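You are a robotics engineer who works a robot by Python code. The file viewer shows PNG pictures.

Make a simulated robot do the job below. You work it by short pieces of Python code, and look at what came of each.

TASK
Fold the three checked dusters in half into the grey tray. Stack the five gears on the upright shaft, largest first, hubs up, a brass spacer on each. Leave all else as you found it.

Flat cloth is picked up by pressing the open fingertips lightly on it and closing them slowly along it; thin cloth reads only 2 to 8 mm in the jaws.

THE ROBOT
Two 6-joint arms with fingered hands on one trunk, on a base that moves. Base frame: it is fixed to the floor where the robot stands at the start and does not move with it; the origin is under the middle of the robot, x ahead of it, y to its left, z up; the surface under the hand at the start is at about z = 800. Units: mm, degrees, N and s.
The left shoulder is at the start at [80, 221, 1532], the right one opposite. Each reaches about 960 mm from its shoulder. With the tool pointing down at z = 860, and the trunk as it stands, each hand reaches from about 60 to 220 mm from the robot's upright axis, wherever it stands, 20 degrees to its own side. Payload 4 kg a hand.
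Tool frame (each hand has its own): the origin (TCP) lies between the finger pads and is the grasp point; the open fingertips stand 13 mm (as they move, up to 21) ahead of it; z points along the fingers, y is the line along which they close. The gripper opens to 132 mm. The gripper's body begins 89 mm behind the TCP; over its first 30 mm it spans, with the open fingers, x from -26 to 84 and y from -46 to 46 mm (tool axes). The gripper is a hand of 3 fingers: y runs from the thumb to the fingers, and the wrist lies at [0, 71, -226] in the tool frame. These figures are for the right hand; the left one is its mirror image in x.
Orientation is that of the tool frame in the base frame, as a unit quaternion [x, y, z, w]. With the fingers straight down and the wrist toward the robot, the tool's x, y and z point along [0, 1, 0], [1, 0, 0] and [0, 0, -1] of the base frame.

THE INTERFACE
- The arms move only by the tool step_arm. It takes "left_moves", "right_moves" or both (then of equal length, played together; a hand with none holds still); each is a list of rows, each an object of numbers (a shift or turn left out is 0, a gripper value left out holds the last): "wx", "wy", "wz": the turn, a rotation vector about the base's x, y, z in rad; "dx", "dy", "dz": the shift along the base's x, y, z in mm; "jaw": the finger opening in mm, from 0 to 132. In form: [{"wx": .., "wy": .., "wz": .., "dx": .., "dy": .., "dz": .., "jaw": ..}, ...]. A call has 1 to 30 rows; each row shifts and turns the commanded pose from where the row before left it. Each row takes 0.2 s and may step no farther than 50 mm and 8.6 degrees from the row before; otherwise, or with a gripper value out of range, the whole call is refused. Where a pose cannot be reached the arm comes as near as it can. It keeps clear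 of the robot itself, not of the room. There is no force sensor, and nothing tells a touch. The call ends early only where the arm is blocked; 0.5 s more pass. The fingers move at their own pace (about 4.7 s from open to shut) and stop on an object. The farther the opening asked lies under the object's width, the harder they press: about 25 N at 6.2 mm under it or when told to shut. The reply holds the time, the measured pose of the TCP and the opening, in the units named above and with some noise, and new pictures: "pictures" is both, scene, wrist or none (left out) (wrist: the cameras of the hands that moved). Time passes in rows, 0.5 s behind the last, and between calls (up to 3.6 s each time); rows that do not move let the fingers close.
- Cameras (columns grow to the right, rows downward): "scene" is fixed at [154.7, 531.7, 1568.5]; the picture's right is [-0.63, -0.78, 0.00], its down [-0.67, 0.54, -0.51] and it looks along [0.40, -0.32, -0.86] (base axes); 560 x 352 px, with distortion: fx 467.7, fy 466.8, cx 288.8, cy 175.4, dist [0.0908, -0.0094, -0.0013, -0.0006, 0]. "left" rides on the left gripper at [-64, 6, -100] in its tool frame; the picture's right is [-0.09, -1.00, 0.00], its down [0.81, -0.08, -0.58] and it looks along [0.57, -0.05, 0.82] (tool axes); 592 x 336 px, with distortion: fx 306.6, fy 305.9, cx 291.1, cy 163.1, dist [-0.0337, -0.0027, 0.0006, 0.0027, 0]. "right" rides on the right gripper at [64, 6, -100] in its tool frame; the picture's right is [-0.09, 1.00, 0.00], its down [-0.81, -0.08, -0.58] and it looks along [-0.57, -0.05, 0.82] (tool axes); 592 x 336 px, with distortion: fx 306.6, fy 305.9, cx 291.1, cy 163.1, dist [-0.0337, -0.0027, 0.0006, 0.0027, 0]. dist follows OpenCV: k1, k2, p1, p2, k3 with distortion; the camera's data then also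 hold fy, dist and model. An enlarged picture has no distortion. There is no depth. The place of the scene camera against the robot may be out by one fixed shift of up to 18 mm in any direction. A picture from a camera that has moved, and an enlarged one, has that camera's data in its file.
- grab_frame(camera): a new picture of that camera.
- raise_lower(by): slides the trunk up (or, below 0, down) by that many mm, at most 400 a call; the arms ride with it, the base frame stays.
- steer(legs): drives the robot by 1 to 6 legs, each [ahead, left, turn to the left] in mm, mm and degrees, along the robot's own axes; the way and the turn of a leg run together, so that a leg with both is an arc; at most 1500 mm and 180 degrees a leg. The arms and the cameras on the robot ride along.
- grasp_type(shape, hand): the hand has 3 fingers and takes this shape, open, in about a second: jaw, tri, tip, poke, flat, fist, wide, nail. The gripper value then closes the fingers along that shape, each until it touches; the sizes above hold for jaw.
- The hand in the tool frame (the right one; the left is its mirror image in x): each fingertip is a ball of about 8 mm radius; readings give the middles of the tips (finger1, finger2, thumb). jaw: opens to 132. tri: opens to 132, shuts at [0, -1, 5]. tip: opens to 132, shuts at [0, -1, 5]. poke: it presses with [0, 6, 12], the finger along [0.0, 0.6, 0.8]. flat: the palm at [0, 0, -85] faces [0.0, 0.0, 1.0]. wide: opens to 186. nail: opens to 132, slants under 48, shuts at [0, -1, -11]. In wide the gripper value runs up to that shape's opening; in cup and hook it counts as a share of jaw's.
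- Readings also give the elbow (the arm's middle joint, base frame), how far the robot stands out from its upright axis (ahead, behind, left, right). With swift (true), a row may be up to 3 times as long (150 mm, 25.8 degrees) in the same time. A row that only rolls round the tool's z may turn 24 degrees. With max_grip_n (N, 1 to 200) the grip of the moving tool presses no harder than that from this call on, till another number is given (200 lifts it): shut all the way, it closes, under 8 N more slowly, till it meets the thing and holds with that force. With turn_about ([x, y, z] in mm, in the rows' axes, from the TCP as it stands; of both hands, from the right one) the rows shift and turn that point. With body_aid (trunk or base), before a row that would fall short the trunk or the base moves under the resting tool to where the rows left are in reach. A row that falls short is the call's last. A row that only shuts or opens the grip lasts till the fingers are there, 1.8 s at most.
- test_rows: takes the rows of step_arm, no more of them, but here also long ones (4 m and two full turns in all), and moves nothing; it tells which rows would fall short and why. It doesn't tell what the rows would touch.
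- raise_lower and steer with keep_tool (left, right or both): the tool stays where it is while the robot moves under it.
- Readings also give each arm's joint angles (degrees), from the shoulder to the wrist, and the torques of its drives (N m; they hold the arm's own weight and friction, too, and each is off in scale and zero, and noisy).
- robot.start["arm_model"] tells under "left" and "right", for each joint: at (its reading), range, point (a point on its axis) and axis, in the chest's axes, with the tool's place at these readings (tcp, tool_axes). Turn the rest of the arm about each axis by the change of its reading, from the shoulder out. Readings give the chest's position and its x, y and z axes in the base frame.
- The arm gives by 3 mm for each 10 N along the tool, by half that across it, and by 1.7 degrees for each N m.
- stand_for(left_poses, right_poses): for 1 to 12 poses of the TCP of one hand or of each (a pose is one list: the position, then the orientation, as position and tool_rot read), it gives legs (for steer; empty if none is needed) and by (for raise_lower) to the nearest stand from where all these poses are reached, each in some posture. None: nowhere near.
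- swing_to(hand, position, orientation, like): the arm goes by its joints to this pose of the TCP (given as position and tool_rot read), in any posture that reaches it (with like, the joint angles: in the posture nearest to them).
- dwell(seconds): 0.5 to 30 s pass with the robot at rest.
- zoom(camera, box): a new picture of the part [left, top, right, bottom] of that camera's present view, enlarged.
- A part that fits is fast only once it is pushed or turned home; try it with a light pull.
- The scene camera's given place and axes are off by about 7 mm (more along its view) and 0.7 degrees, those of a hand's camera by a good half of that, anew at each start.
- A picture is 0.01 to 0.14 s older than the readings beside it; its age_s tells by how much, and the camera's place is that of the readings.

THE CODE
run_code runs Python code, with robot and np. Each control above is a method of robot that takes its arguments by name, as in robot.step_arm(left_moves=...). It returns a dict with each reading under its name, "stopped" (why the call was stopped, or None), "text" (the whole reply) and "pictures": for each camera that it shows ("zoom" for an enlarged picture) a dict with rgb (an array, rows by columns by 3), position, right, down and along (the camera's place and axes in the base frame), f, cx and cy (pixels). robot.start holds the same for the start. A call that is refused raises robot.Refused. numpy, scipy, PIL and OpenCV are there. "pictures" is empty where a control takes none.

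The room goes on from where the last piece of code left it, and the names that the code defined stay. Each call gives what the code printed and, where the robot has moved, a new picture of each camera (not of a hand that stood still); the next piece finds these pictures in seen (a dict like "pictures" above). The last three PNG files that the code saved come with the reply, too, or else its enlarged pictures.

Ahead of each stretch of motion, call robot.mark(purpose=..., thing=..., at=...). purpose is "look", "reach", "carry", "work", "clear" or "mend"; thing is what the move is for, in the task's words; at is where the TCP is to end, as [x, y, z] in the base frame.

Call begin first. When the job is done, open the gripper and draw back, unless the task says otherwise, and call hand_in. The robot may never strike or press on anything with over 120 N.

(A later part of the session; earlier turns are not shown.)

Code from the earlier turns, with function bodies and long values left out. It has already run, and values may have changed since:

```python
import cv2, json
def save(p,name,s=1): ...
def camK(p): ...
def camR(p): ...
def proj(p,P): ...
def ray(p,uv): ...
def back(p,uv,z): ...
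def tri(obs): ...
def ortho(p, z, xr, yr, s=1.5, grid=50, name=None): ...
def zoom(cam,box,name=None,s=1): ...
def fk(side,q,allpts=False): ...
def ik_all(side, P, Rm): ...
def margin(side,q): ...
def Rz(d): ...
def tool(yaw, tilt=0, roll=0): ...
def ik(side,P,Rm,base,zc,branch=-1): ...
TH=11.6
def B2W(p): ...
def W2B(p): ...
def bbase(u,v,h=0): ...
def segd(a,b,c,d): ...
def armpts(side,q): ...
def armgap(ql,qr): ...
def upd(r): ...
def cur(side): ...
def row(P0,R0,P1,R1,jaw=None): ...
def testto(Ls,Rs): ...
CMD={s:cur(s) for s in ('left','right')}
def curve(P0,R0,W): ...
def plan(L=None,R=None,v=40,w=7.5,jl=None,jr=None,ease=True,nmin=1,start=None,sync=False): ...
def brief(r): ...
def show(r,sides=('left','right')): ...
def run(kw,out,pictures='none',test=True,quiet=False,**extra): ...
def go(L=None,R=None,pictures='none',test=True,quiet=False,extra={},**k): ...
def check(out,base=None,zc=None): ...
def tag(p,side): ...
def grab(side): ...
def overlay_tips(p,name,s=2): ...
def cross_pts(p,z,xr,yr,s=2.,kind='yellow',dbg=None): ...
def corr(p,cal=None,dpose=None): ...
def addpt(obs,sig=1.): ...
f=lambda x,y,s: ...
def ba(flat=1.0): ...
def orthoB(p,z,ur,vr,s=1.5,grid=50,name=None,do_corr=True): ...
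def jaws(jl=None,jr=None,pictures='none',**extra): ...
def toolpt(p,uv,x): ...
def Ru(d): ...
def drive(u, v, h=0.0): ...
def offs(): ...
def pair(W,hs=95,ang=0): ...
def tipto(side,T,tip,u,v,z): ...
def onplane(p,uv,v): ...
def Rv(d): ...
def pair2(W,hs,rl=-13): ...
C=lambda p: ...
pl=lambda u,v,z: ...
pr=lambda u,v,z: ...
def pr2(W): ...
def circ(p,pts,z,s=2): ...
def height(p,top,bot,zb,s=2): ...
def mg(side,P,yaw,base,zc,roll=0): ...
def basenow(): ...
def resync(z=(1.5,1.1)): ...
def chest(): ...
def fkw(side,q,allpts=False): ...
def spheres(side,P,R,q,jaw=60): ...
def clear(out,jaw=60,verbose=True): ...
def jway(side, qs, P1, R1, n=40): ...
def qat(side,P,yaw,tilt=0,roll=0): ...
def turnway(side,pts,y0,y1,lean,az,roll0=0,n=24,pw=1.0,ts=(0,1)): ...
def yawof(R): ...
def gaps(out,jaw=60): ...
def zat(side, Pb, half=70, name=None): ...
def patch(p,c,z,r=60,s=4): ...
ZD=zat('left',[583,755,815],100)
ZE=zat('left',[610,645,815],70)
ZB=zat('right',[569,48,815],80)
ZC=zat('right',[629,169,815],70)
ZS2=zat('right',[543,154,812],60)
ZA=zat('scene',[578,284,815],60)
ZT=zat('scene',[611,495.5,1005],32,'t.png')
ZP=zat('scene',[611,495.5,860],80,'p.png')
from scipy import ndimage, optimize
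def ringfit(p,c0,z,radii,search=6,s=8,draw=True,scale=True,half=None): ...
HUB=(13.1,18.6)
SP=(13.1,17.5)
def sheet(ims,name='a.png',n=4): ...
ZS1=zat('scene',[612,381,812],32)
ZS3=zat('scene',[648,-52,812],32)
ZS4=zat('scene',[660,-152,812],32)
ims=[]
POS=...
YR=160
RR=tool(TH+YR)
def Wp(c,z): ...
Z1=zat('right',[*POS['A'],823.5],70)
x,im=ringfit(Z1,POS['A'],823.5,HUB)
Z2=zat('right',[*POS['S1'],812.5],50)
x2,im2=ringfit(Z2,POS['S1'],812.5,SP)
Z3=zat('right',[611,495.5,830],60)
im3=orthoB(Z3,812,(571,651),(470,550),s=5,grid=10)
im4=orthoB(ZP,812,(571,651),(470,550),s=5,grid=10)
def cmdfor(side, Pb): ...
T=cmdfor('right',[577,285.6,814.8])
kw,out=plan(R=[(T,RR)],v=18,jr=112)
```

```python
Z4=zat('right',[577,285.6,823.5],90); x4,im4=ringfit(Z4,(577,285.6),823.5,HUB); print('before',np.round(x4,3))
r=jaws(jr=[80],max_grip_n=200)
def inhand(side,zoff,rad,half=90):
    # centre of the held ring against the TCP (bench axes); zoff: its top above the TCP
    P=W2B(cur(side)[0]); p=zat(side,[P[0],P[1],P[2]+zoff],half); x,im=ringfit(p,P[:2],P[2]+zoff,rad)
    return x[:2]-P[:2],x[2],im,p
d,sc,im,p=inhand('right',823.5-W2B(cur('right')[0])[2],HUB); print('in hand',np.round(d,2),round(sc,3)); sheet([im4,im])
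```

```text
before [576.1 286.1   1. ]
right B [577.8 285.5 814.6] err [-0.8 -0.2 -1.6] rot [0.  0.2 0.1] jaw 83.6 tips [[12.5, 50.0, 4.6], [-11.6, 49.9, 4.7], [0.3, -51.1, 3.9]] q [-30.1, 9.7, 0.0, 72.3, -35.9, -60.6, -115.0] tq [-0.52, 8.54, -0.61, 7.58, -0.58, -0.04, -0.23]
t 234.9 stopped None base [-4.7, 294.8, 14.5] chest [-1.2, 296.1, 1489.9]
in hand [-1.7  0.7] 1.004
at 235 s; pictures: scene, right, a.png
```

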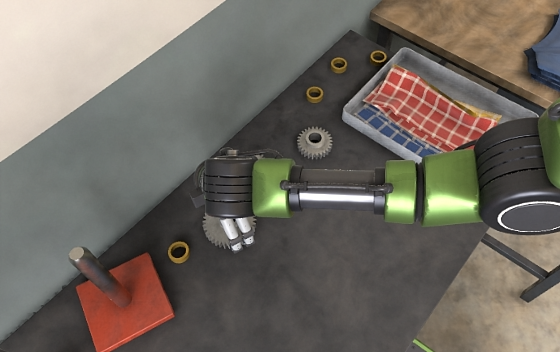

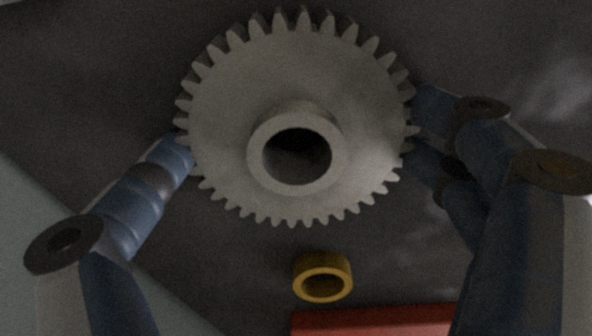

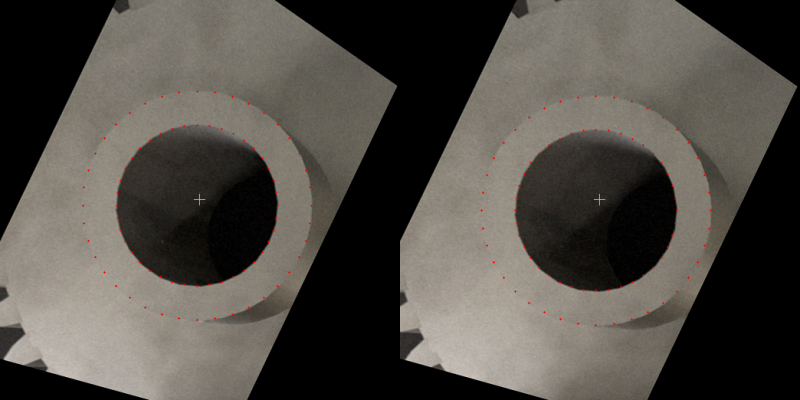

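```python
robot.mark(purpose='carry',thing='largest gear onto the shaft',at=[float(x) for x in B2W([609,496,935])])
r=jaws(jr=[70])
P0=W2B(CMD['right'][0])
kw,out=plan(R=[(B2W(P0+[0,2,45]),RR),(B2W([576,335,980]),RR),(B2W([577,400,1045]),RR)],v=32)
clear(out,90,False); r=run(kw,out)
d,sc,im,p=inhand('right',8.9,HUB); print('in hand',np.round(d,2),round(sc,3))
ZT1=zat('right',[609,497,1012],50); x,im2=ringfit(ZT1,(609,497),1012,(8.6,),search=8); print('top',np.round(x,3)); sheet([im,im2])
```

```text
right B [577.9 285.6 814.6] err [-0.7 -0.1 -1.6] rot [0.  0.3 0.1] jaw 82.3 tips [[12.5, 50.0, 4.6], [-11.9, 48.3, 5.2], [-0.1, -49.8, 3.6]] q [-30.1, 9.7, 0.0, 72.3, -35.8, -60.7, -115.1] tq [-0.29, 9.41, -0.42, 8.03, -0.74, 0.12, -0.12]
t 235.8 stopped None base [-4.7, 294.8, 14.5] chest [-1.0, 296.1, 1489.9]
right n 11 joint 21 wall 62 shaft 87 lowest 803
arm gap 106
right B [ 576.1  399.6 1045. ] err [-0.8 -0.6  0. ] rot [-0.1  0.1 -0. ] jaw 82.3 tips [[12.5, 50.0, 4.6], [-11.9, 48.3, 5.2], [-0.1, -49.8, 3.6]] q [-41.3, 22.4, 0.0, 93.3, -35.4, -94.5, -125.6] tq [-0.86, 14.79, -0.32, 8.94, -0.7, 0.53, -0.07]
t 238.6 stopped None base [-4.7, 294.8, 14.5] chest [-0.6, 296.7, 1489.9]
in hand [-2.1  0.4] 1.006
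top [607.5 494.9   1. ]
at 239 s; pictures: scene, right, a.png
```

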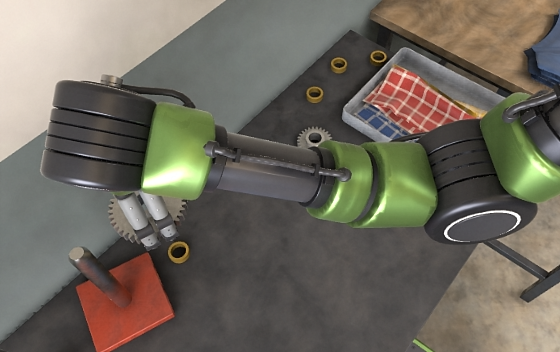

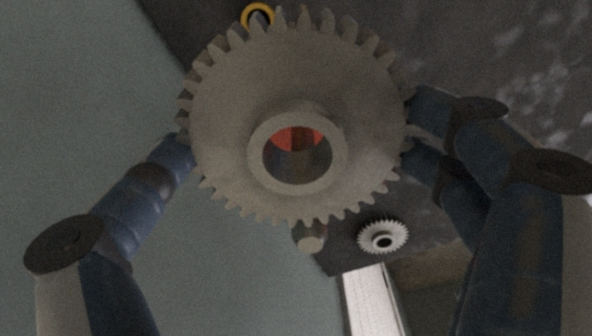

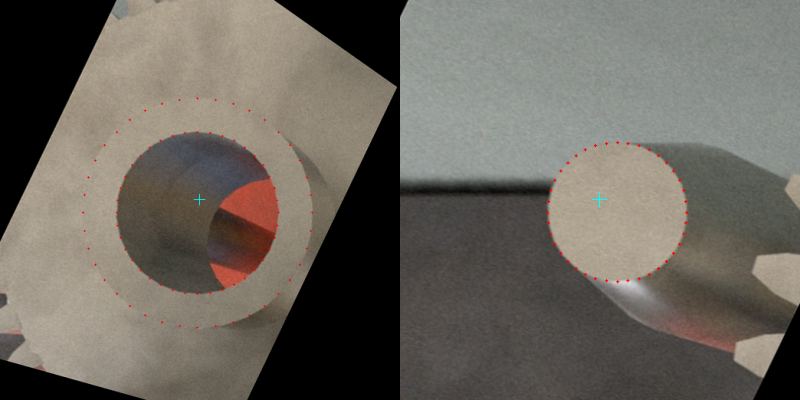

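```python
np.set_printoptions(precision=2,suppress=True,linewidth=200)
print('%.4f'%x[2])
TOP=np.array([607.5,494.9]); tg=TOP-d
T=cmdfor('right',[tg[0],tg[1],1029]); 
kw,out=plan(R=[(T+B2W([-6,-18,14]),RR),(T+[0,0,9],RR),(T,RR)],v=25)
clear(out,90,False); r=run(kw,out)
d,sc,im,p=inhand('right',8.9,HUB,70); print('in hand',np.round(d,2),round(sc,3))
P=W2B(cur('right')[0]); print(P)
c=P[:2]+d
im2=orthoB(p,1012,(c[0]-20,c[0]+20),(c[1]-20,c[1]+20),s=10,grid=0); im2=np.clip(im2*1.8,0,255).astype(np.uint8)
cv2.circle(im2,(200,200),86,(255,0,0),1)
ZSc=zat('scene',[611,495.5,1012],50,'t.png')
sheet([im,im2])
```

```text
0.9965
right n 6 joint 21 wall 30 shaft 34 lowest 1016
arm gap 33
right B [ 609.53  495.25 1028.2 ] err [-0.98  0.2  -0.8 ] rot [-0.06  0.25  0.12] jaw 82.3 tips [[12.5, 50.0, 4.6], [-11.9, 48.3, 5.2], [-0.1, -49.8, 3.6]] q [-45.6, 36.5, 0.0, 67.3, -36.7, -87.3, -115.3] tq [-1.12, 18.26, -0.4, 9.46, -0.87, 0.41, -0.03]
t 240.4 stopped None base [-4.7, 294.8, 14.5] chest [-0.5, 297.2, 1489.9]
in hand [-1.94  0.4 ] 1.005
[ 609.53  495.25 1028.2 ]
at 240 s; pictures: scene, right, t.png, a.png
```

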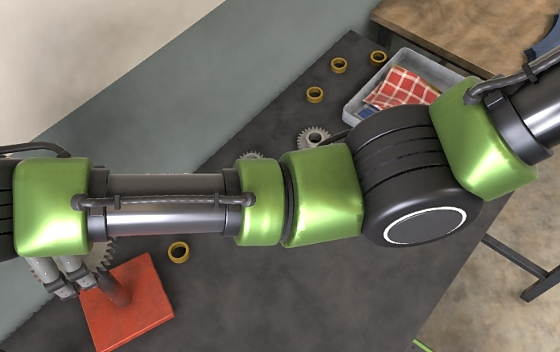

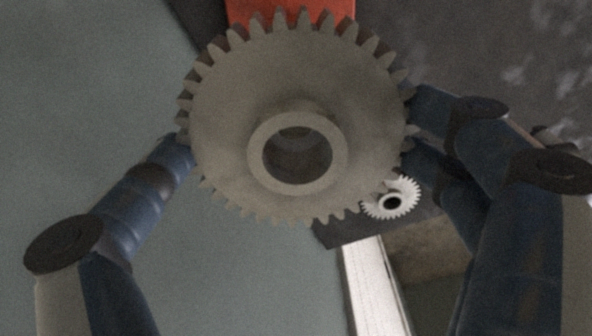

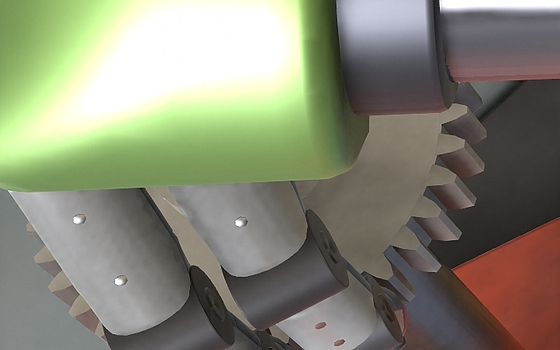

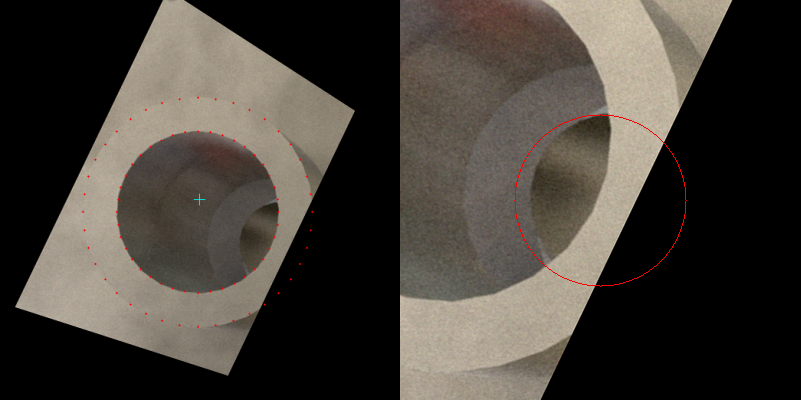

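```python
T1=CMD['right'][0]+B2W([-0.3,-1.9,0])
kw,out=plan(R=[(T1+[0,0,-3],RR),(T1+[0,0,-92],RR)],v=12); clear(out,90,False)
b,z=basenow()
def pairgap(PL,RL,PR,RRm,jl=100,jr=90):
    b,z=basenow()
    S=[spheres('left',PL,RL,ik('left',PL,RL,b,z),jl),spheres('right',PR,RRm,ik('right',PR,RRm,b,z),jr)]
    A=np.array([x for x,r in S[0]]);Bc=np.array([x for x,r in S[1]]); D=np.linalg.norm(A[:,None]-Bc[None],axis=2)-np.array([r for x,r in S[0]])[:,None]-np.array([r for x,r in S[1]])[None]
    i,j=np.unravel_index(D.argmin(),D.shape); return int(D.min()),i,j,W2B(A[i]).round(),W2B(Bc[j]).round()
for zz in (0,-92):
    print(pairgap(*cur('left'),T1+[0,0,zz],RR))
    for y in (-100,-110,-120): print(y,pairgap(Wp(POS['D'],858),tool(TH+y),T1+[0,0,zz],RR))
```

```text
right n 11 joint 28 wall 30 shaft 6 lowest 924
arm gap 3
(34, np.int64(15), np.int64(15), array([ 473.,  623., 1161.]), array([ 543.,  517., 1255.]))
-100 (81, np.int64(15), np.int64(8), array([ 573.,  679., 1084.]), array([ 562.,  523., 1078.]))
-110 (84, np.int64(15), np.int64(8), array([ 561.,  682., 1084.]), array([ 562.,  523., 1078.]))
-120 (89, np.int64(15), np.int64(8), array([ 549.,  688., 1084.]), array([ 562.,  523., 1078.]))
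(3, np.int64(15), np.int64(15), array([ 473.,  623., 1161.]), array([ 543.,  517., 1163.]))
-100 (44, np.int64(19), np.int64(15), array([ 493.,  650., 1098.]), array([ 543.,  517., 1163.]))
-110 (50, np.int64(19), np.int64(15), array([ 481.,  652., 1097.]), array([ 543.,  517., 1163.]))
-120 (57, np.int64(19), np.int64(15), array([ 471.,  655., 1096.]), array([ 543.,  517., 1163.]))
at 240 s; pictures: none, as the robot has not moved
```

```python
YL=-130; RL=tool(TH+YL)
print(pairgap(Wp(POS['D'],858),RL,T1+[0,0,-92],RR))
kw,out=plan(L=[(Wp((545,735),905),tool(TH-118)),(Wp(POS['D'],858),RL)],R=[(T1,RR)],jl=108)
clear(out,100,False); r=run(kw,out)
kw,out=plan(R=[(T1+[0,0,-24],RR)],v=6,ease=False); r=run(kw,out)
d2,sc,im,p=inhand('right',8.9,HUB,70); print('in hand',np.round(d2,2),round(sc,3))
P=W2B(cur('right')[0]); x,im2=ringfit(p,P[:2]+d2,1013,(8.6,),search=3); print('top',x,'bore',P[:2]+d2); sheet([im,im2])
```

```text
(66, np.int64(19), np.int64(15), array([ 461.,  661., 1095.]), array([ 543.,  517., 1163.]))
left n 5 joint 25 wall 71 shaft 149 lowest 845
right n 5 joint 28 wall 25 shaft 39 lowest 1016
arm gap 32
left B [584.46 749.59 856.6 ] err [-0.51  0.29 -1.4 ] rot [-0.22  0.06  0.16] jaw 106.8 tips [[-11.6, 61.8, 5.0], [12.0, 61.9, 5.7], [0.1, -63.5, 4.0]] q [20.8, 10.9, 0.0, 78.0, -20.7, -53.8, -146.5] tq [-0.94, 11.49, -0.75, 9.15, -0.2, 0.36, 0.06]
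right B [ 609.94  493.23 1028.  ] err [-0.27  0.23 -1.  ] rot [0.01 0.16 0.12] jaw 82.3 tips [[12.5, 50.0, 4.6], [-11.9, 48.3, 5.2], [-0.1, -49.8, 3.6]] q [-45.5, 36.1, 0.0, 68.0, -36.6, -87.4, -115.5] tq [-1.25, 18.17, -0.6, 9.74, -0.88, 0.33, -0.06]
t 242.6 stopped None base [-4.7, 294.8, 14.5] chest [-0.0, 297.9, 1489.9]
right B [ 609.39  493.55 1004.8 ] err [-0.87  0.43 -0.2 ] rot [0.01 0.16 0.12] jaw 82.3 tips [[12.5, 50.0, 4.6], [-11.9, 48.3, 5.2], [-0.1, -49.8, 3.6]] q [-45.5, 35.5, 0.0, 65.1, -36.8, -84.6, -113.4] tq [0.63, 16.37, -0.49, 9.26, -0.99, -0.35, -0.41]
t 244.3 stopped None base [-4.7, 294.8, 14.5] chest [0.1, 298.3, 1489.9]
in hand [-1.82  0.62] 0.999
top [607.61 493.77   1.  ] bore [607.56 494.17]
at 244 s; pictures: scene, right, left, a.png
```

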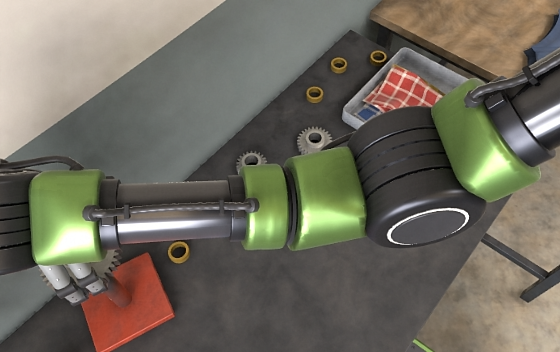

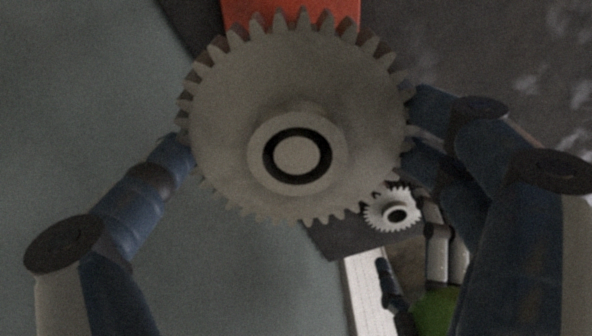

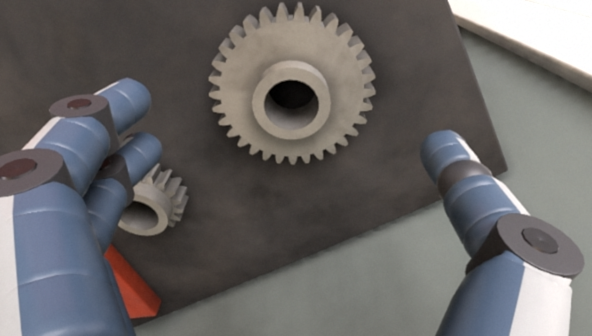

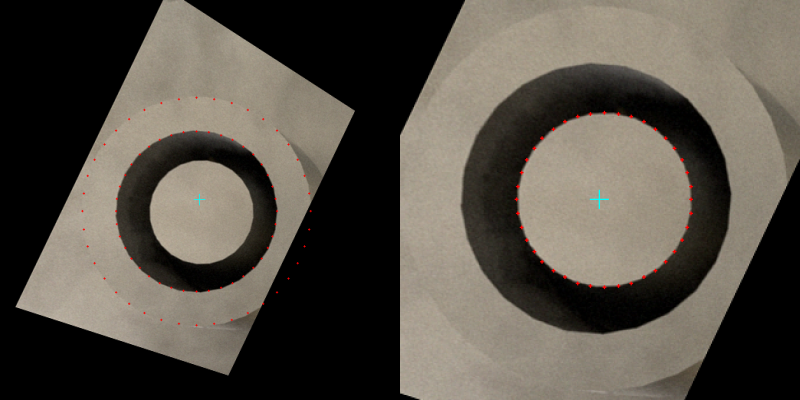

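```python
TOPR=np.array([607.6,493.6]); ZTOP=1013
T2=CMD['right'][0]+B2W([0,-0.6,0]); T2[2]=936.5
kw,out=plan(R=[(T2,RR)],v=14); r=run(kw,out)
d2,sc,im,p=inhand('right',8.9,HUB,70); print('in hand',np.round(d2,2),round(sc,3))
```

```text
right B [609.64 493.29 936.5 ] err [-0.69  0.81  0.  ] rot [0.09 0.07 0.12] jaw 82.3 tips [[12.5, 50.0, 4.6], [-11.9, 48.3, 5.2], [-0.1, -49.8, 3.6]] q [-45.4, 35.9, 0.0, 53.1, -38.0, -75.1, -106.3] tq [0.84, 16.53, -0.11, 8.09, -1.22, -0.48, -0.4]
t 246.2 stopped None base [-4.7, 294.8, 14.5] chest [-0.2, 298.5, 1489.9]
in hand [-1.91  0.82] 1.004
at 246 s; pictures: scene, right, 404_zoom.png
```

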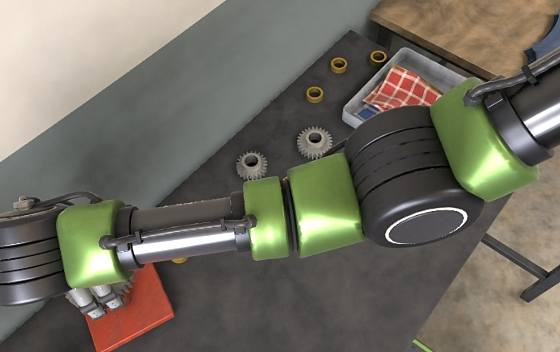

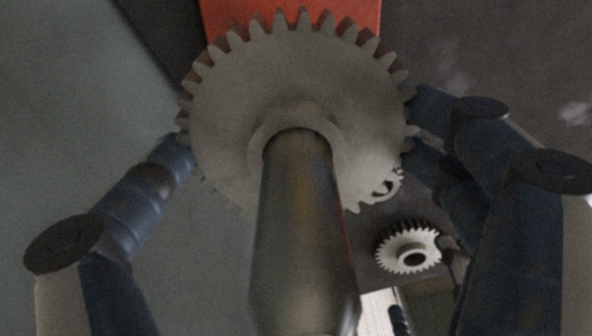

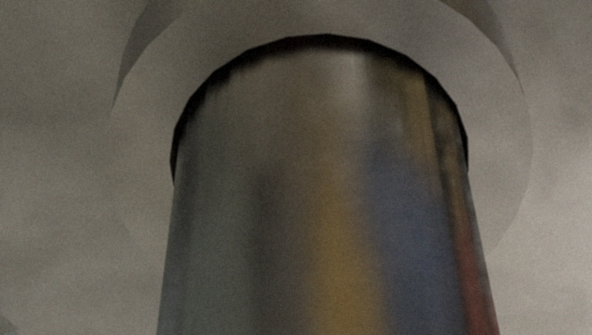

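```python
robot.mark(purpose='clear',thing='largest gear',at=[float(x) for x in CMD['right'][0]])
r=jaws(jr=[96])
pA=grab('right'); save(pA,'r.png')
XR=RR[:,0]
S1h=(604.5,382.4)
robot.mark(purpose='reach',thing='brass spacer',at=[float(x) for x in Wp(S1h,815)])
P0=CMD['right'][0]
kw,out=plan(R=[(P0+XR*45,RR),(Wp((598,405),905),RR),(Wp(S1h,850),RR)],v=30,jr=lambda t:96-41*np.clip((t-.3)/.5,0,1))
clear(out,70); print(len(kw['right_moves']))
```

```text
right B [609.2  492.15 935.8 ] err [-0.89 -0.39 -0.7 ] rot [0.01 0.16 0.12] jaw 95.5 tips [[12.1, 56.0, 5.2], [-11.7, 55.7, 4.4], [0.0, -56.5, 4.1]] q [-45.4, 36.0, 0.0, 52.8, -38.1, -75.1, -106.2] tq [-0.82, 15.22, -0.49, 7.23, -0.42, 0.05, -0.07]
t 247.2 stopped None base [-4.7, 294.7, 14.5] chest [-0.7, 297.6, 1489.9]
right n 8 joint 36 wall 35 shaft 5 lowest 837
   shaft [5, 6, 12, 27, 38, 50, 51, 50, 50]
   low [923, 923, 923, 922, 907, 886, 863, 845, 837]
arm gap 68
8
at 247 s; pictures: scene, right, r.png
```

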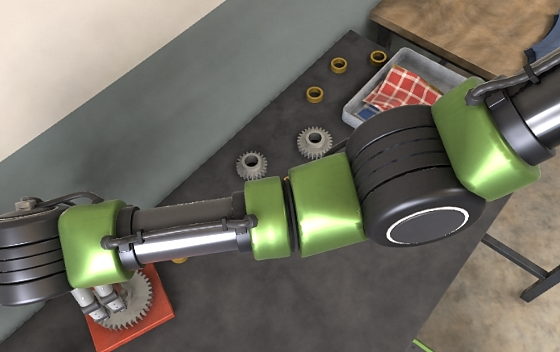

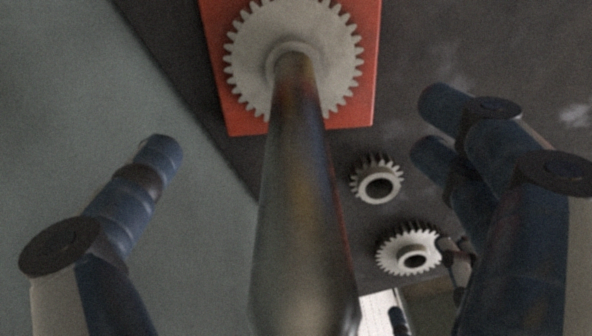

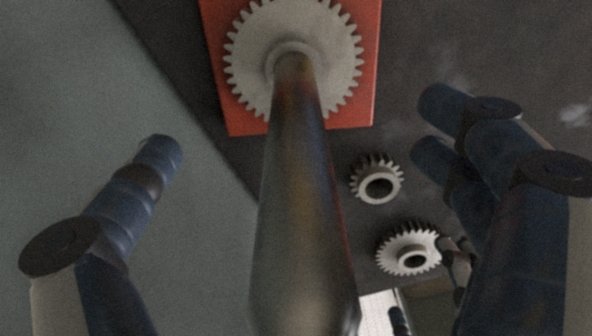

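```python
TOPR=np.array([607.6,494.2])
r=run(kw,out)
def locate(side,c,z,rad,half=70,search=6):
    p=zat(side,[c[0],c[1],z],half); x,im=ringfit(p,c,z,rad,search=search); print('found',x[:2],'scale %.3f'%x[2]); return x,im
x,im=locate('right',S1h,812.5,SP)
assert abs(x[2]-1)<.03 and np.linalg.norm(x[:2]-S1h)<5
YV=W2B(RR[:,1])[:2]
c=x[:2]-YV*1.5
kw,out=plan(R=[(cmdfor('right',[c[0],c[1],814.6]),RR)],v=18,jr=48); r=run(kw,out)
r=jaws(jr=[15])
zo=812.5-W2B(cur('right')[0])[2]
d,sc,im2,p=inhand('right',zo,SP); print('in hand',d,round(sc,3),zo); sheet([im,im2])
```

```text
right B [603.67 382.63 848.8 ] err [-0.86  0.06 -1.2 ] rot [-0.07  0.09  0.12] jaw 55.1 tips [[11.9, 34.9, 4.8], [-12.0, 34.9, 5.1], [0.1, -36.9, 4.5]] q [-37.7, 22.4, 0.0, 60.2, -37.8, -65.6, -108.7] tq [-0.73, 11.97, -0.28, 7.42, -0.49, 0.07, -0.05]
t 250.2 stopped None base [-4.7, 294.8, 14.5] chest [-0.9, 296.9, 1489.9]
found [604.23 382.24] scale 1.000
right B [605.22 382.21 815.1 ] err [-1.37  0.45 -0.7 ] rot [-0.06  0.25  0.12] jaw 46.6 tips [[11.2, 32.3, 5.5], [-12.7, 31.8, 4.8], [-0.2, -32.5, 4.6]] q [-37.6, 24.8, 0.0, 50.5, -40.1, -59.9, -103.6] tq [-1.36, 11.38, -0.31, 6.73, -0.58, 0.21, 0.03]
t 251.2 stopped None base [-4.7, 294.8, 14.5] chest [-0.9, 296.9, 1489.9]
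right B [605.12 382.23 814.9 ] err [-1.47  0.45 -0.9 ] rot [0.01 0.16 0.12] jaw 30.3 tips [[11.7, 21.5, 4.9], [-12.5, 20.7, 3.8], [0.0, -20.6, 1.9]] q [-37.6, 24.8, 0.0, 50.5, -40.2, -59.8, -103.6] tq [-0.77, 12.05, -0.49, 7.04, -0.48, 0.03, -0.02]
t 252.5 stopped None base [-4.7, 294.8, 14.5] chest [-0.9, 296.8, 1489.9]
in hand [-3.35  1.92] 1.018 -2.3999999999999773
at 253 s; pictures: scene, right, a.png
```

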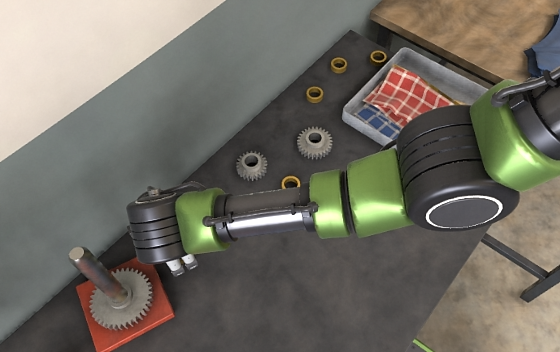

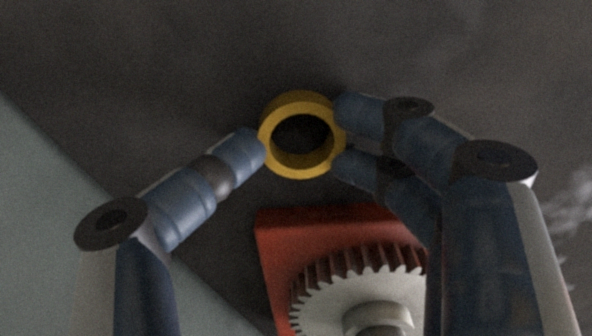

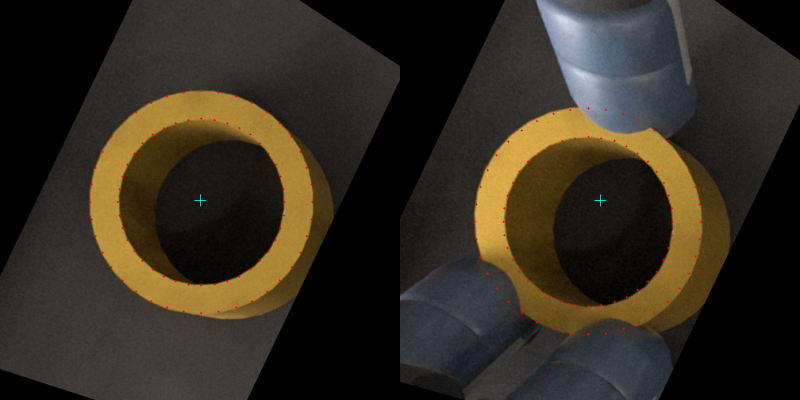

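```python
def held(side,zoff,rad,half=80):
    # 3D centre of the held ring's top against the TCP (bench axes), depth from its size
    P=W2B(cur(side)[0]); p=zat(side,[P[0],P[1],P[2]+zoff],half); z=P[2]+zoff; c=P[:2]
    for k in range(2):
        x,im=ringfit(p,c,z,rad,search=6 if k==0 else 2); o=W2B(corr(p)['position'])
        X=o+(np.r_[x[:2],z]-o)/x[2]; c=X[:2]; z=X[2]
    return X-P,im,p
d,im,p=held('right',-0.6,SP); print(d)
robot.mark(purpose='carry',thing='brass spacer onto the shaft',at=[float(x) for x in B2W([610,493,936])])
def overshaft(side,top,d,h,gap=3):
    # commanded TCP that puts the held ring's underside 'gap' over the tip
    return B2W([top[0]-d[0],top[1]-d[1],ZTOP+gap+h-d[2]])+ERR[side]
ERR={'right':np.array([.85,0,.8]),'left':np.array([.5,-.3,1.])}
T=overshaft('right',TOPR,d,13); P0=CMD['right'][0]
kw,out=plan(R=[(P0+[0,0,40],RR),(Wp((600,415),975),RR),(T+B2W([-6,-35,14]),RR),(T+B2W([-1,-5,10]),RR),(T,RR)],v=35)
clear(out,33); r=run(kw,out)
d,im,p=held('right',d[2],SP); P=W2B(cur('right')[0]); print('in hand',d,'bore',P+d)
x,im2=ringfit(p,TOPR,ZTOP,(8.6,),search=4,scale=False); print('top',x); sheet([im,im2])
```

```text
[-3.8   0.82 -0.49]
right n 13 joint 24 wall 33 shaft 8 lowest 802
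   shaft [44, 46, 50, 53, 60, 58, 57, 49, 39, 28, 25, 19, 15, 8]
   low [802, 810, 826, 851, 878, 904, 930, 956, 983, 1012, 1030, 1029, 1024, 1017]
arm gap 98
right B [ 611.21  493.99 1029.1 ] err [-1.15  0.56 -1.19] rot [-0.06  0.25  0.12] jaw 30.9 tips [[11.7, 21.5, 4.9], [-11.3, 19.6, 3.8], [0.0, -20.6, 1.9]] q [-45.4, 36.6, 0.0, 67.3, -36.6, -87.2, -115.5] tq [-1.29, 16.02, -0.04, 7.46, -0.5, 0.29, 0.02]
t 255.6 stopped None base [-4.7, 294.8, 14.5] chest [-0.8, 297.2, 1489.9]
in hand [-3.26  0.46  0.02] bore [ 607.96  494.44 1029.12]
top [604.12 492.59   1.  ]
at 256 s; pictures: scene, right, a.png
```

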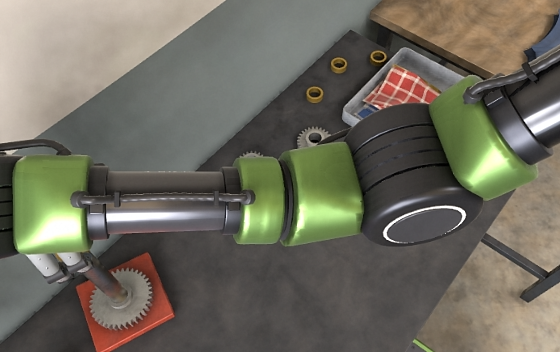

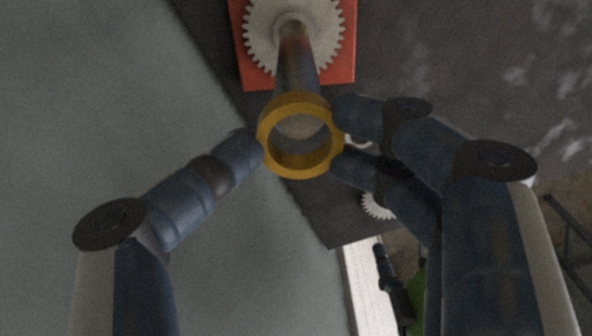

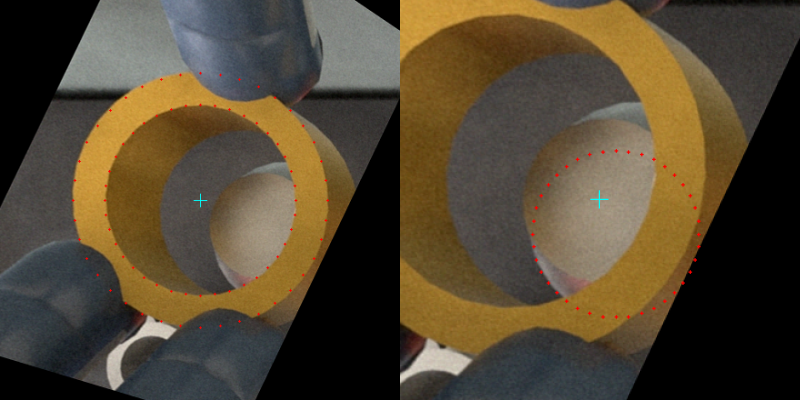

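```python
T1=CMD['right'][0]+B2W([-0.9,-0.9,0]); T2=T1.copy(); T2[2]=937
def thread(side,T1,zend,Rm,slow=24,v0=6,v1=15):
    # slow over the tip, quicker below, in one flowing move
    P0,R0=CMD[side]; z=P0[2]; zs=[]; 
    steps=[2.5,5]+[v0]*int((slow-7.5)/v0)+[9,12]
    for s in steps:
        if z-s<=zend+1e-6: break
        z-=s; zs.append(z)
    rest=z-zend; n=int(np.ceil((rest-6)/v1)) if rest>9 else 0
    if n: zs+=list(z-(rest-6)*np.arange(1,n+1)/n)
    zs.append(zend)
    P=np.array([P0]+[[T1[0],T1[1],k] for k in zs]); Q=np.array([R0]+[Rm]*len(zs))
    kw={side+'_moves':[row(P[i],Q[i],P[i+1],Q[i+1]) for i in range(len(zs))]}
    return kw,{side:(P,Q)}
kw,out=thread('right',T1,937,RR); print(out['right'][0][:,2]); r=run(kw,out)
```

```text
[1030.29 1027.79 1022.79 1016.79 1010.79 1001.79  989.79  978.1   966.4   954.7   943.    937.  ]
right B [610.49 493.42 936.4 ] err [-1.05  0.92 -0.6 ] rot [-0.06  0.25  0.12] jaw 30.9 tips [[11.7, 22.0, 3.7], [-11.3, 19.6, 3.8], [0.3, -21.9, 2.6]] q [-45.4, 36.4, 0.0, 52.1, -38.1, -75.0, -106.1] tq [-0.95, 15.45, -0.26, 7.0, -0.56, 0.21, -0.01]
t 258.2 stopped None base [-4.7, 294.8, 14.5] chest [-0.8, 297.4, 1489.9]
at 258 s; pictures: scene, right
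```

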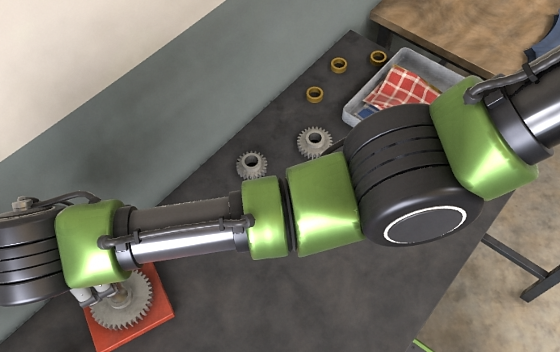

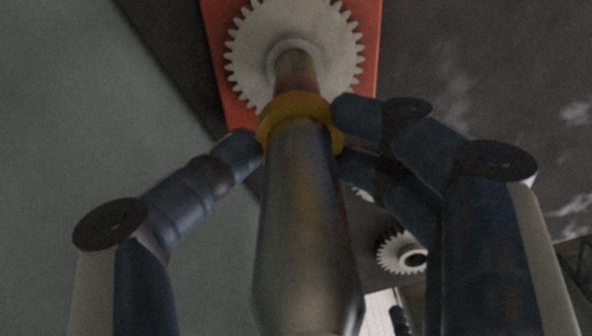

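```python
robot.mark(purpose='clear',thing='brass spacer',at=[float(x) for x in CMD['right'][0]])
r=jaws(jr=[52])
save(grab('right'),'r.png')
x,im=locate('left',POS['D'],823.5,HUB,80)
assert abs(x[2]-1)<.03 and np.linalg.norm(x[:2]-POS['D'])<5
c=x[:2]-W2B(RL[:,1])[:2]*1.0
TD=cmdfor('left',[c[0],c[1],814.6])
P0=CMD['right'][0]; S2h=np.array(POS['S2'])-YV*1.5
kw,out=plan(L=[(TD,RL)],R=[(P0+XR*50,RR),(Wp((560,290),900),RR),(Wp(S2h+[3,15],862),RR),(Wp(S2h,850)+ERR['right'],RR)],v=45,jl=lambda t:108-10*t,jr=52)
clear(out,55,False); print(len(kw['right_moves']))
robot.mark(purpose='reach',thing='second largest gear',at=[float(x) for x in TD])
r=run(kw,out); sheet([im])
```

```text
right B [610.49 493.42 936.6 ] err [-1.05  0.92 -0.4 ] rot [0.01 0.16 0.12] jaw 51.3 tips [[11.8, 33.0, 4.9], [-12.1, 33.1, 5.2], [-0.5, -35.2, 4.1]] q [-45.4, 36.4, 0.0, 52.1, -38.1, -74.9, -106.1] tq [-0.73, 15.09, -0.32, 6.95, -0.55, 0.09, -0.04]
t 259.6 stopped None base [-4.7, 294.8, 14.5] chest [-0.9, 297.4, 1489.9]
found [583.81 747.96] scale 1.005
left n 11 joint 26 wall 76 shaft 138 lowest 802
right n 11 joint 36 wall 34 shaft 5 lowest 837
arm gap 67
11
left B [585.02 747.84 815.2 ] err [-0.07 -0.76 -0.6 ] rot [-0.22  0.06  0.16] jaw 96.6 tips [[-12.2, 56.7, 4.5], [11.6, 59.1, 5.4], [-0.4, -58.8, 4.3]] q [20.7, 12.6, 0.0, 68.5, -23.2, -46.7, -142.6] tq [-0.98, 11.8, -0.69, 8.28, -0.14, 0.54, 0.09]
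right B [543.07 155.07 850.1 ] err [-1.1  -0.48 -0.7 ] rot [0.01 0.16 0.12] jaw 51.7 tips [[12.1, 33.9, 4.9], [-12.1, 33.1, 5.2], [-0.5, -35.2, 4.1]] q [-15.0, -5.2, 0.0, 95.5, -26.9, -59.7, -134.9] tq [-0.9, 4.23, -0.07, 7.19, -0.44, 0.46, 0.02]
t 262.3 stopped None base [-4.7, 294.8, 14.5] chest [-1.3, 295.7, 1489.9]
at 262 s; pictures: scene, right, left, r.png, a.png
```

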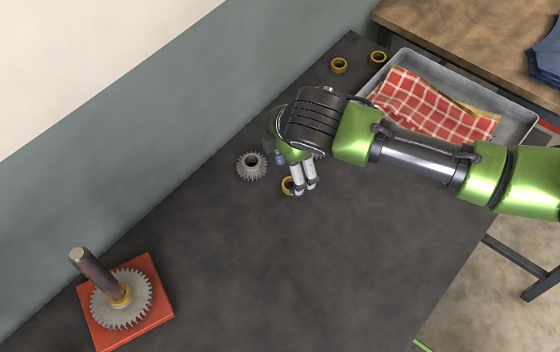

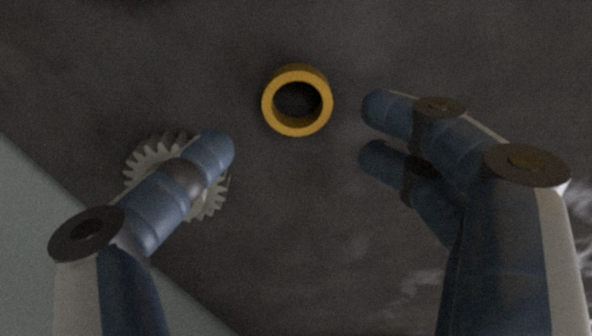

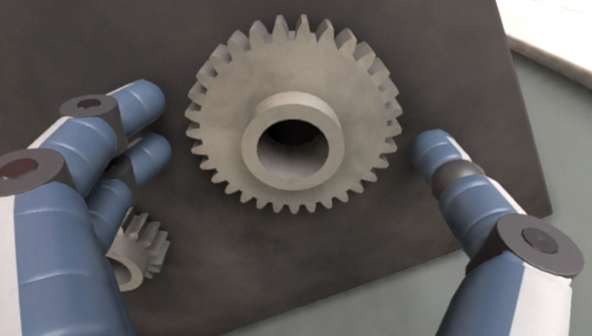

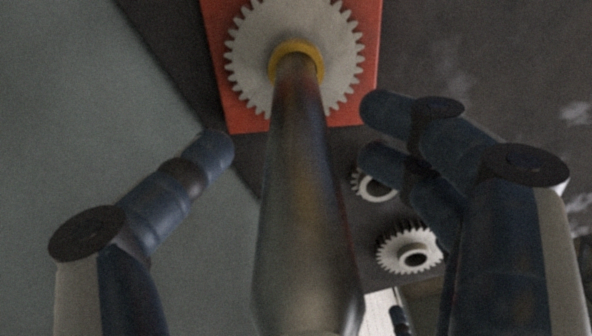

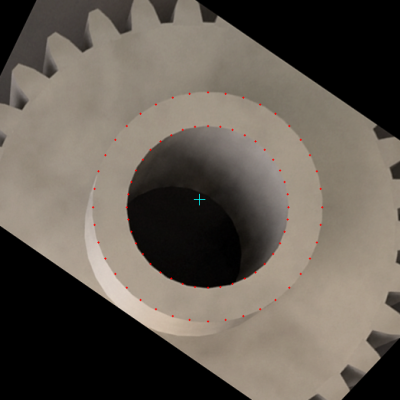

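```python
x,im=locate('right',POS['S2'],812.5,SP)
assert abs(x[2]-1)<.03 and np.linalg.norm(x[:2]-POS['S2'])<5
c=x[:2]-YV*2.5
kw,out=plan(R=[(cmdfor('right',[c[0],c[1],814.6]),RR)],v=14,jr=47)
kw['left_moves']=[{'jaw':58.}]*len(kw['right_moves'])
r=run(kw,out); r=jaws(jl=[58],jr=[15])
dL,imL,p=held('left',8.5,HUB); dR,imR,p=held('right',-1,SP); print(dL,dR); sheet([im,imL,imR])
```

```text
found [540.52 156.42] scale 1.000
right B [542.75 156.46 814.8 ] err [-1.4   0.37 -0.5 ] rot [ 0.01  0.16 -0.04] jaw 46.2 tips [[11.7, 32.2, 4.9], [-12.1, 31.6, 5.6], [-0.2, -32.5, 4.3]] q [-15.2, -4.4, 0.0, 88.7, -29.0, -54.6, -131.2] tq [-1.35, 5.24, -0.28, 7.1, -0.51, 0.41, 0.0]
t 263.7 stopped None base [-4.7, 294.8, 14.5] chest [-1.0, 296.3, 1489.9]
left B [585.32 748.29 814.8 ] err [ 0.13 -0.26 -1.  ] rot [-0.19  0.17  0.16] jaw 70.7 tips [[-12.0, 44.4, 5.6], [12.1, 42.3, 4.7], [0.2, -44.4, 4.9]] q [20.7, 12.7, 0.0, 68.4, -23.0, -46.8, -142.8] tq [-1.21, 10.8, -0.56, 8.02, 0.13, 0.09, 0.02]
right B [542.77 156.56 814.6 ] err [-1.4   0.47 -0.7 ] rot [0.01 0.16 0.12] jaw 29.6 tips [[12.3, 22.4, 5.0], [-11.5, 19.7, 4.3], [-0.1, -21.2, 1.7]] q [-15.2, -4.4, 0.0, 88.7, -29.0, -54.5, -131.2] tq [-0.36, 4.94, -0.1, 7.19, -0.37, 0.32, -0.12]
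t 264.8 stopped None base [-4.7, 294.8, 14.5] chest [-1.0, 296.3, 1489.9]
[-2.52 -0.47  9.72] [-3.48  0.29 -0.45]
at 265 s; pictures: scene, right, left, a.png
```

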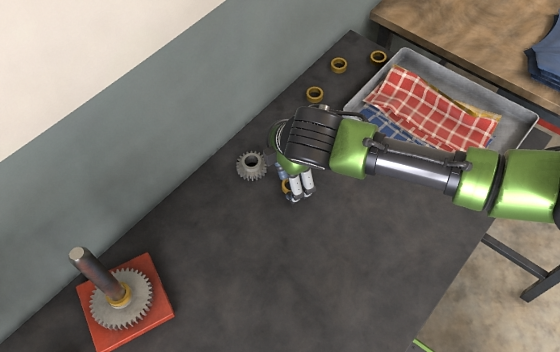

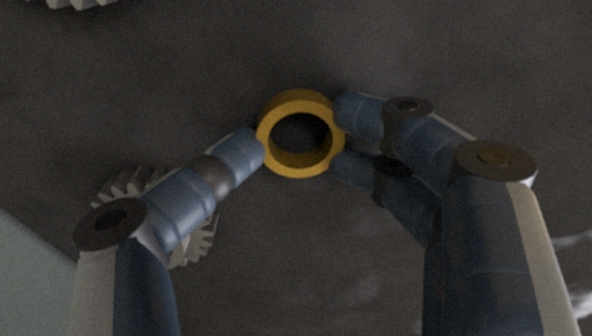

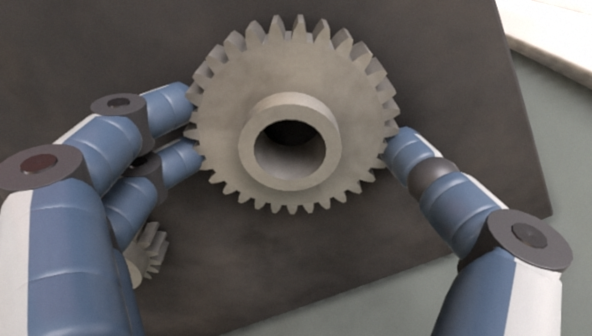

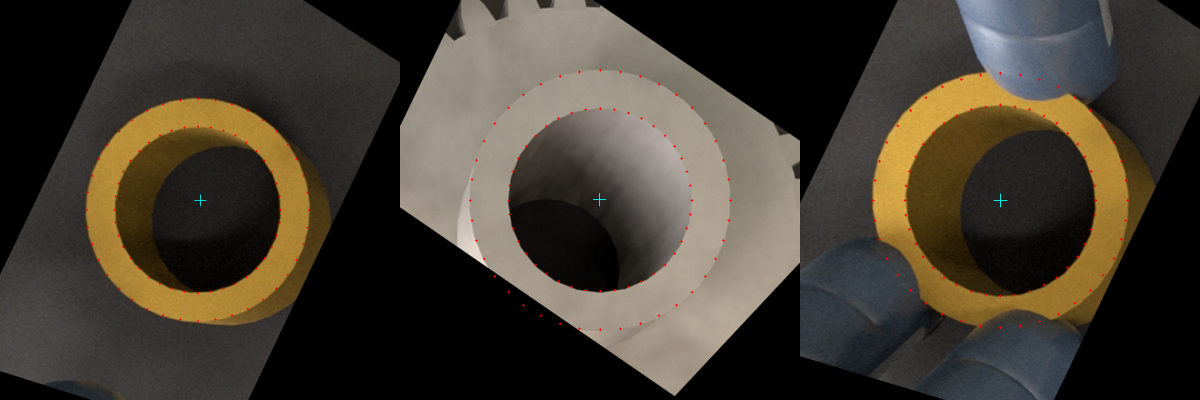

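```python
TOPL=np.array([608.5,494.5])
def carryway(side,T,Rm,via=None):
    P0=CMD[side][0]; a=W2B(P0); t=W2B(T); e=(a-t)[:2]; L=np.linalg.norm(e); e/=L
    pts=[a+[0,0,40]]
    if via is not None: pts+=via
    else: pts.append(np.r_[t[:2]+e*min(L-15,max(105,L*.55)),985 if L<300 else 965])
    pts+=[np.r_[t[:2]+e*55,t[2]+12],np.r_[t[:2]+e*7,t[2]+10],t]
    return [(B2W(p),Rm) for p in pts]
T=overshaft('left',TOPL,dL,24,gap=4)
kw,out=plan(L=carryway('left',T,RL),v=38); clear(out,72)
robot.mark(purpose='carry',thing='second largest gear onto the shaft',at=[float(T[0]),float(T[1]),937.])
r=run(kw,out)
def through(side,zoff,rad,h,ztop,half=75):
    d,im,p=held(side,zoff,rad,half); P=W2B(cur(side)[0]); c=P+d; print('in hand',d,'bore',c,'underside over tip %.1f'%(c[2]-h-ztop))
    ims=[im]
    for z,r_,col in ((ztop,8.6,(255,0,0)),(c[2]-h,13.1,(0,255,0))):
        i2=orthoB(p,z,(c[0]-20,c[0]+20),(c[1]-20,c[1]+20),s=10,grid=0); i2=np.clip(i2*(200/np.percentile(i2,90)),0,255).astype(np.uint8)
        for k in np.arange(0,360,6): cv2.circle(i2,(int(round(200+r_*10*np.cos(np.radians(k)))),int(round(200+r_*10*np.sin(np.radians(k))))),1,col,-1)
        ims.append(i2)
    save(cv2.resize(np.hstack(ims),None,fx=1.25,fy=1.25,interpolation=cv2.INTER_CUBIC),'a.png'); return d,c,p
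dL,c,p=through('left',dL[2],HUB,24,1014)
```

```text
left n 14 joint 20 wall 50 shaft 22 lowest 802
   shaft [138, 140, 145, 152, 152, 145, 117, 90, 67, 46, 32, 22, 23, 29, 27]
   low [802, 811, 831, 858, 885, 910, 933, 956, 977, 1001, 1022, 1031, 1030, 1027, 1019]
arm gap 209
left B [ 611.51  493.93 1031.9 ] err [ 0.19 -0.62 -0.38] rot [-0.22  0.06  0.16] jaw 70.7 tips [[-12.8, 44.4, 5.1], [11.8, 43.7, 5.1], [0.1, -44.3, 2.7]] q [-12.3, 13.5, 0.0, 104.1, -33.6, -93.8, -129.9] tq [-0.11, 15.11, -0.43, 9.18, -0.44, 0.58, 0.03]
t 268.7 stopped None base [-4.7, 294.8, 14.5] chest [-0.4, 295.3, 1489.9]
in hand [-3.3  -0.56  9.91] bore [ 608.21  493.37 1041.81] underside over tip 3.8
at 269 s; pictures: scene, left, a.png
```

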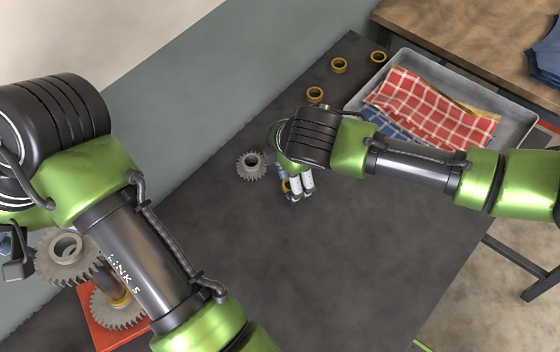

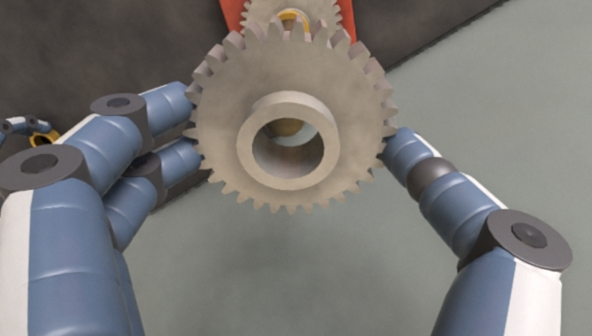

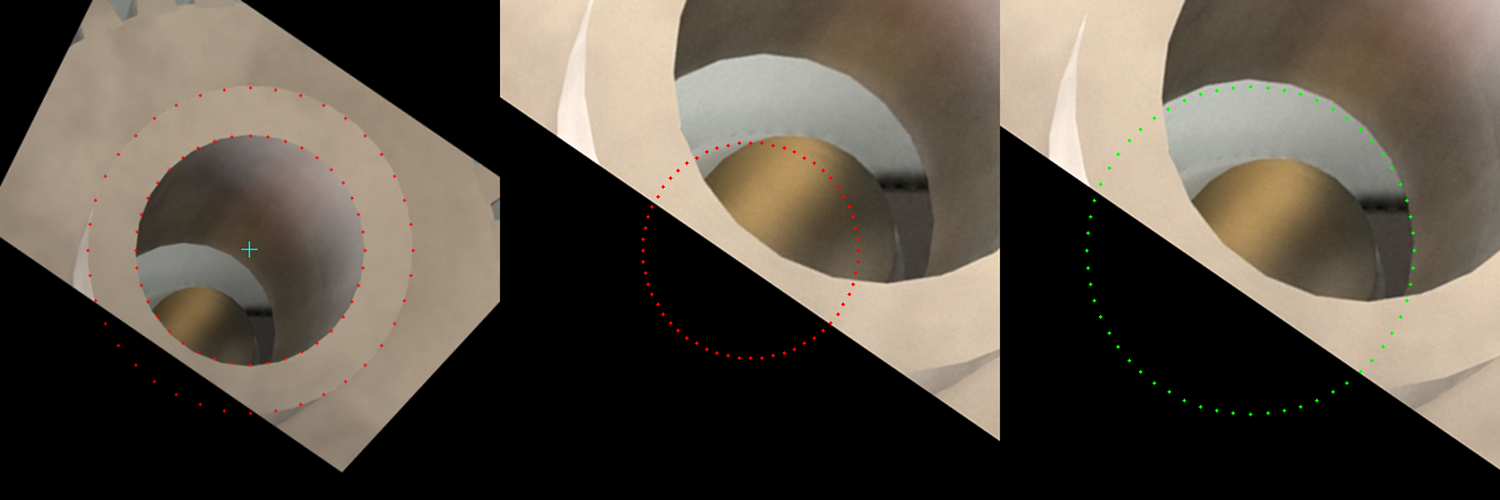

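```python
TOPL=np.array([608.8,490.4])
T1=CMD['left'][0]+B2W([0.1,-3.0,0])
kw,out=thread('left',T1,937,RL); clear(out,72,False); r=run(kw,out)
```

```text
left n 11 joint 21 wall 50 shaft 5 lowest 924
arm gap 174
left B [611.9  490.89 936.6 ] err [ 0.48 -0.6  -0.4 ] rot [-0.22  0.06  0.16] jaw 70.7 tips [[-12.8, 44.4, 5.1], [11.8, 43.7, 5.1], [0.1, -44.3, 2.7]] q [-12.7, 10.3, 0.0, 92.1, -34.2, -81.3, -121.2] tq [-0.06, 12.52, -0.42, 9.46, -0.81, 0.22, -0.05]
t 271.3 stopped None base [-4.7, 294.8, 14.5] chest [-0.2, 295.0, 1489.9]
at 271 s; pictures: scene, left
```

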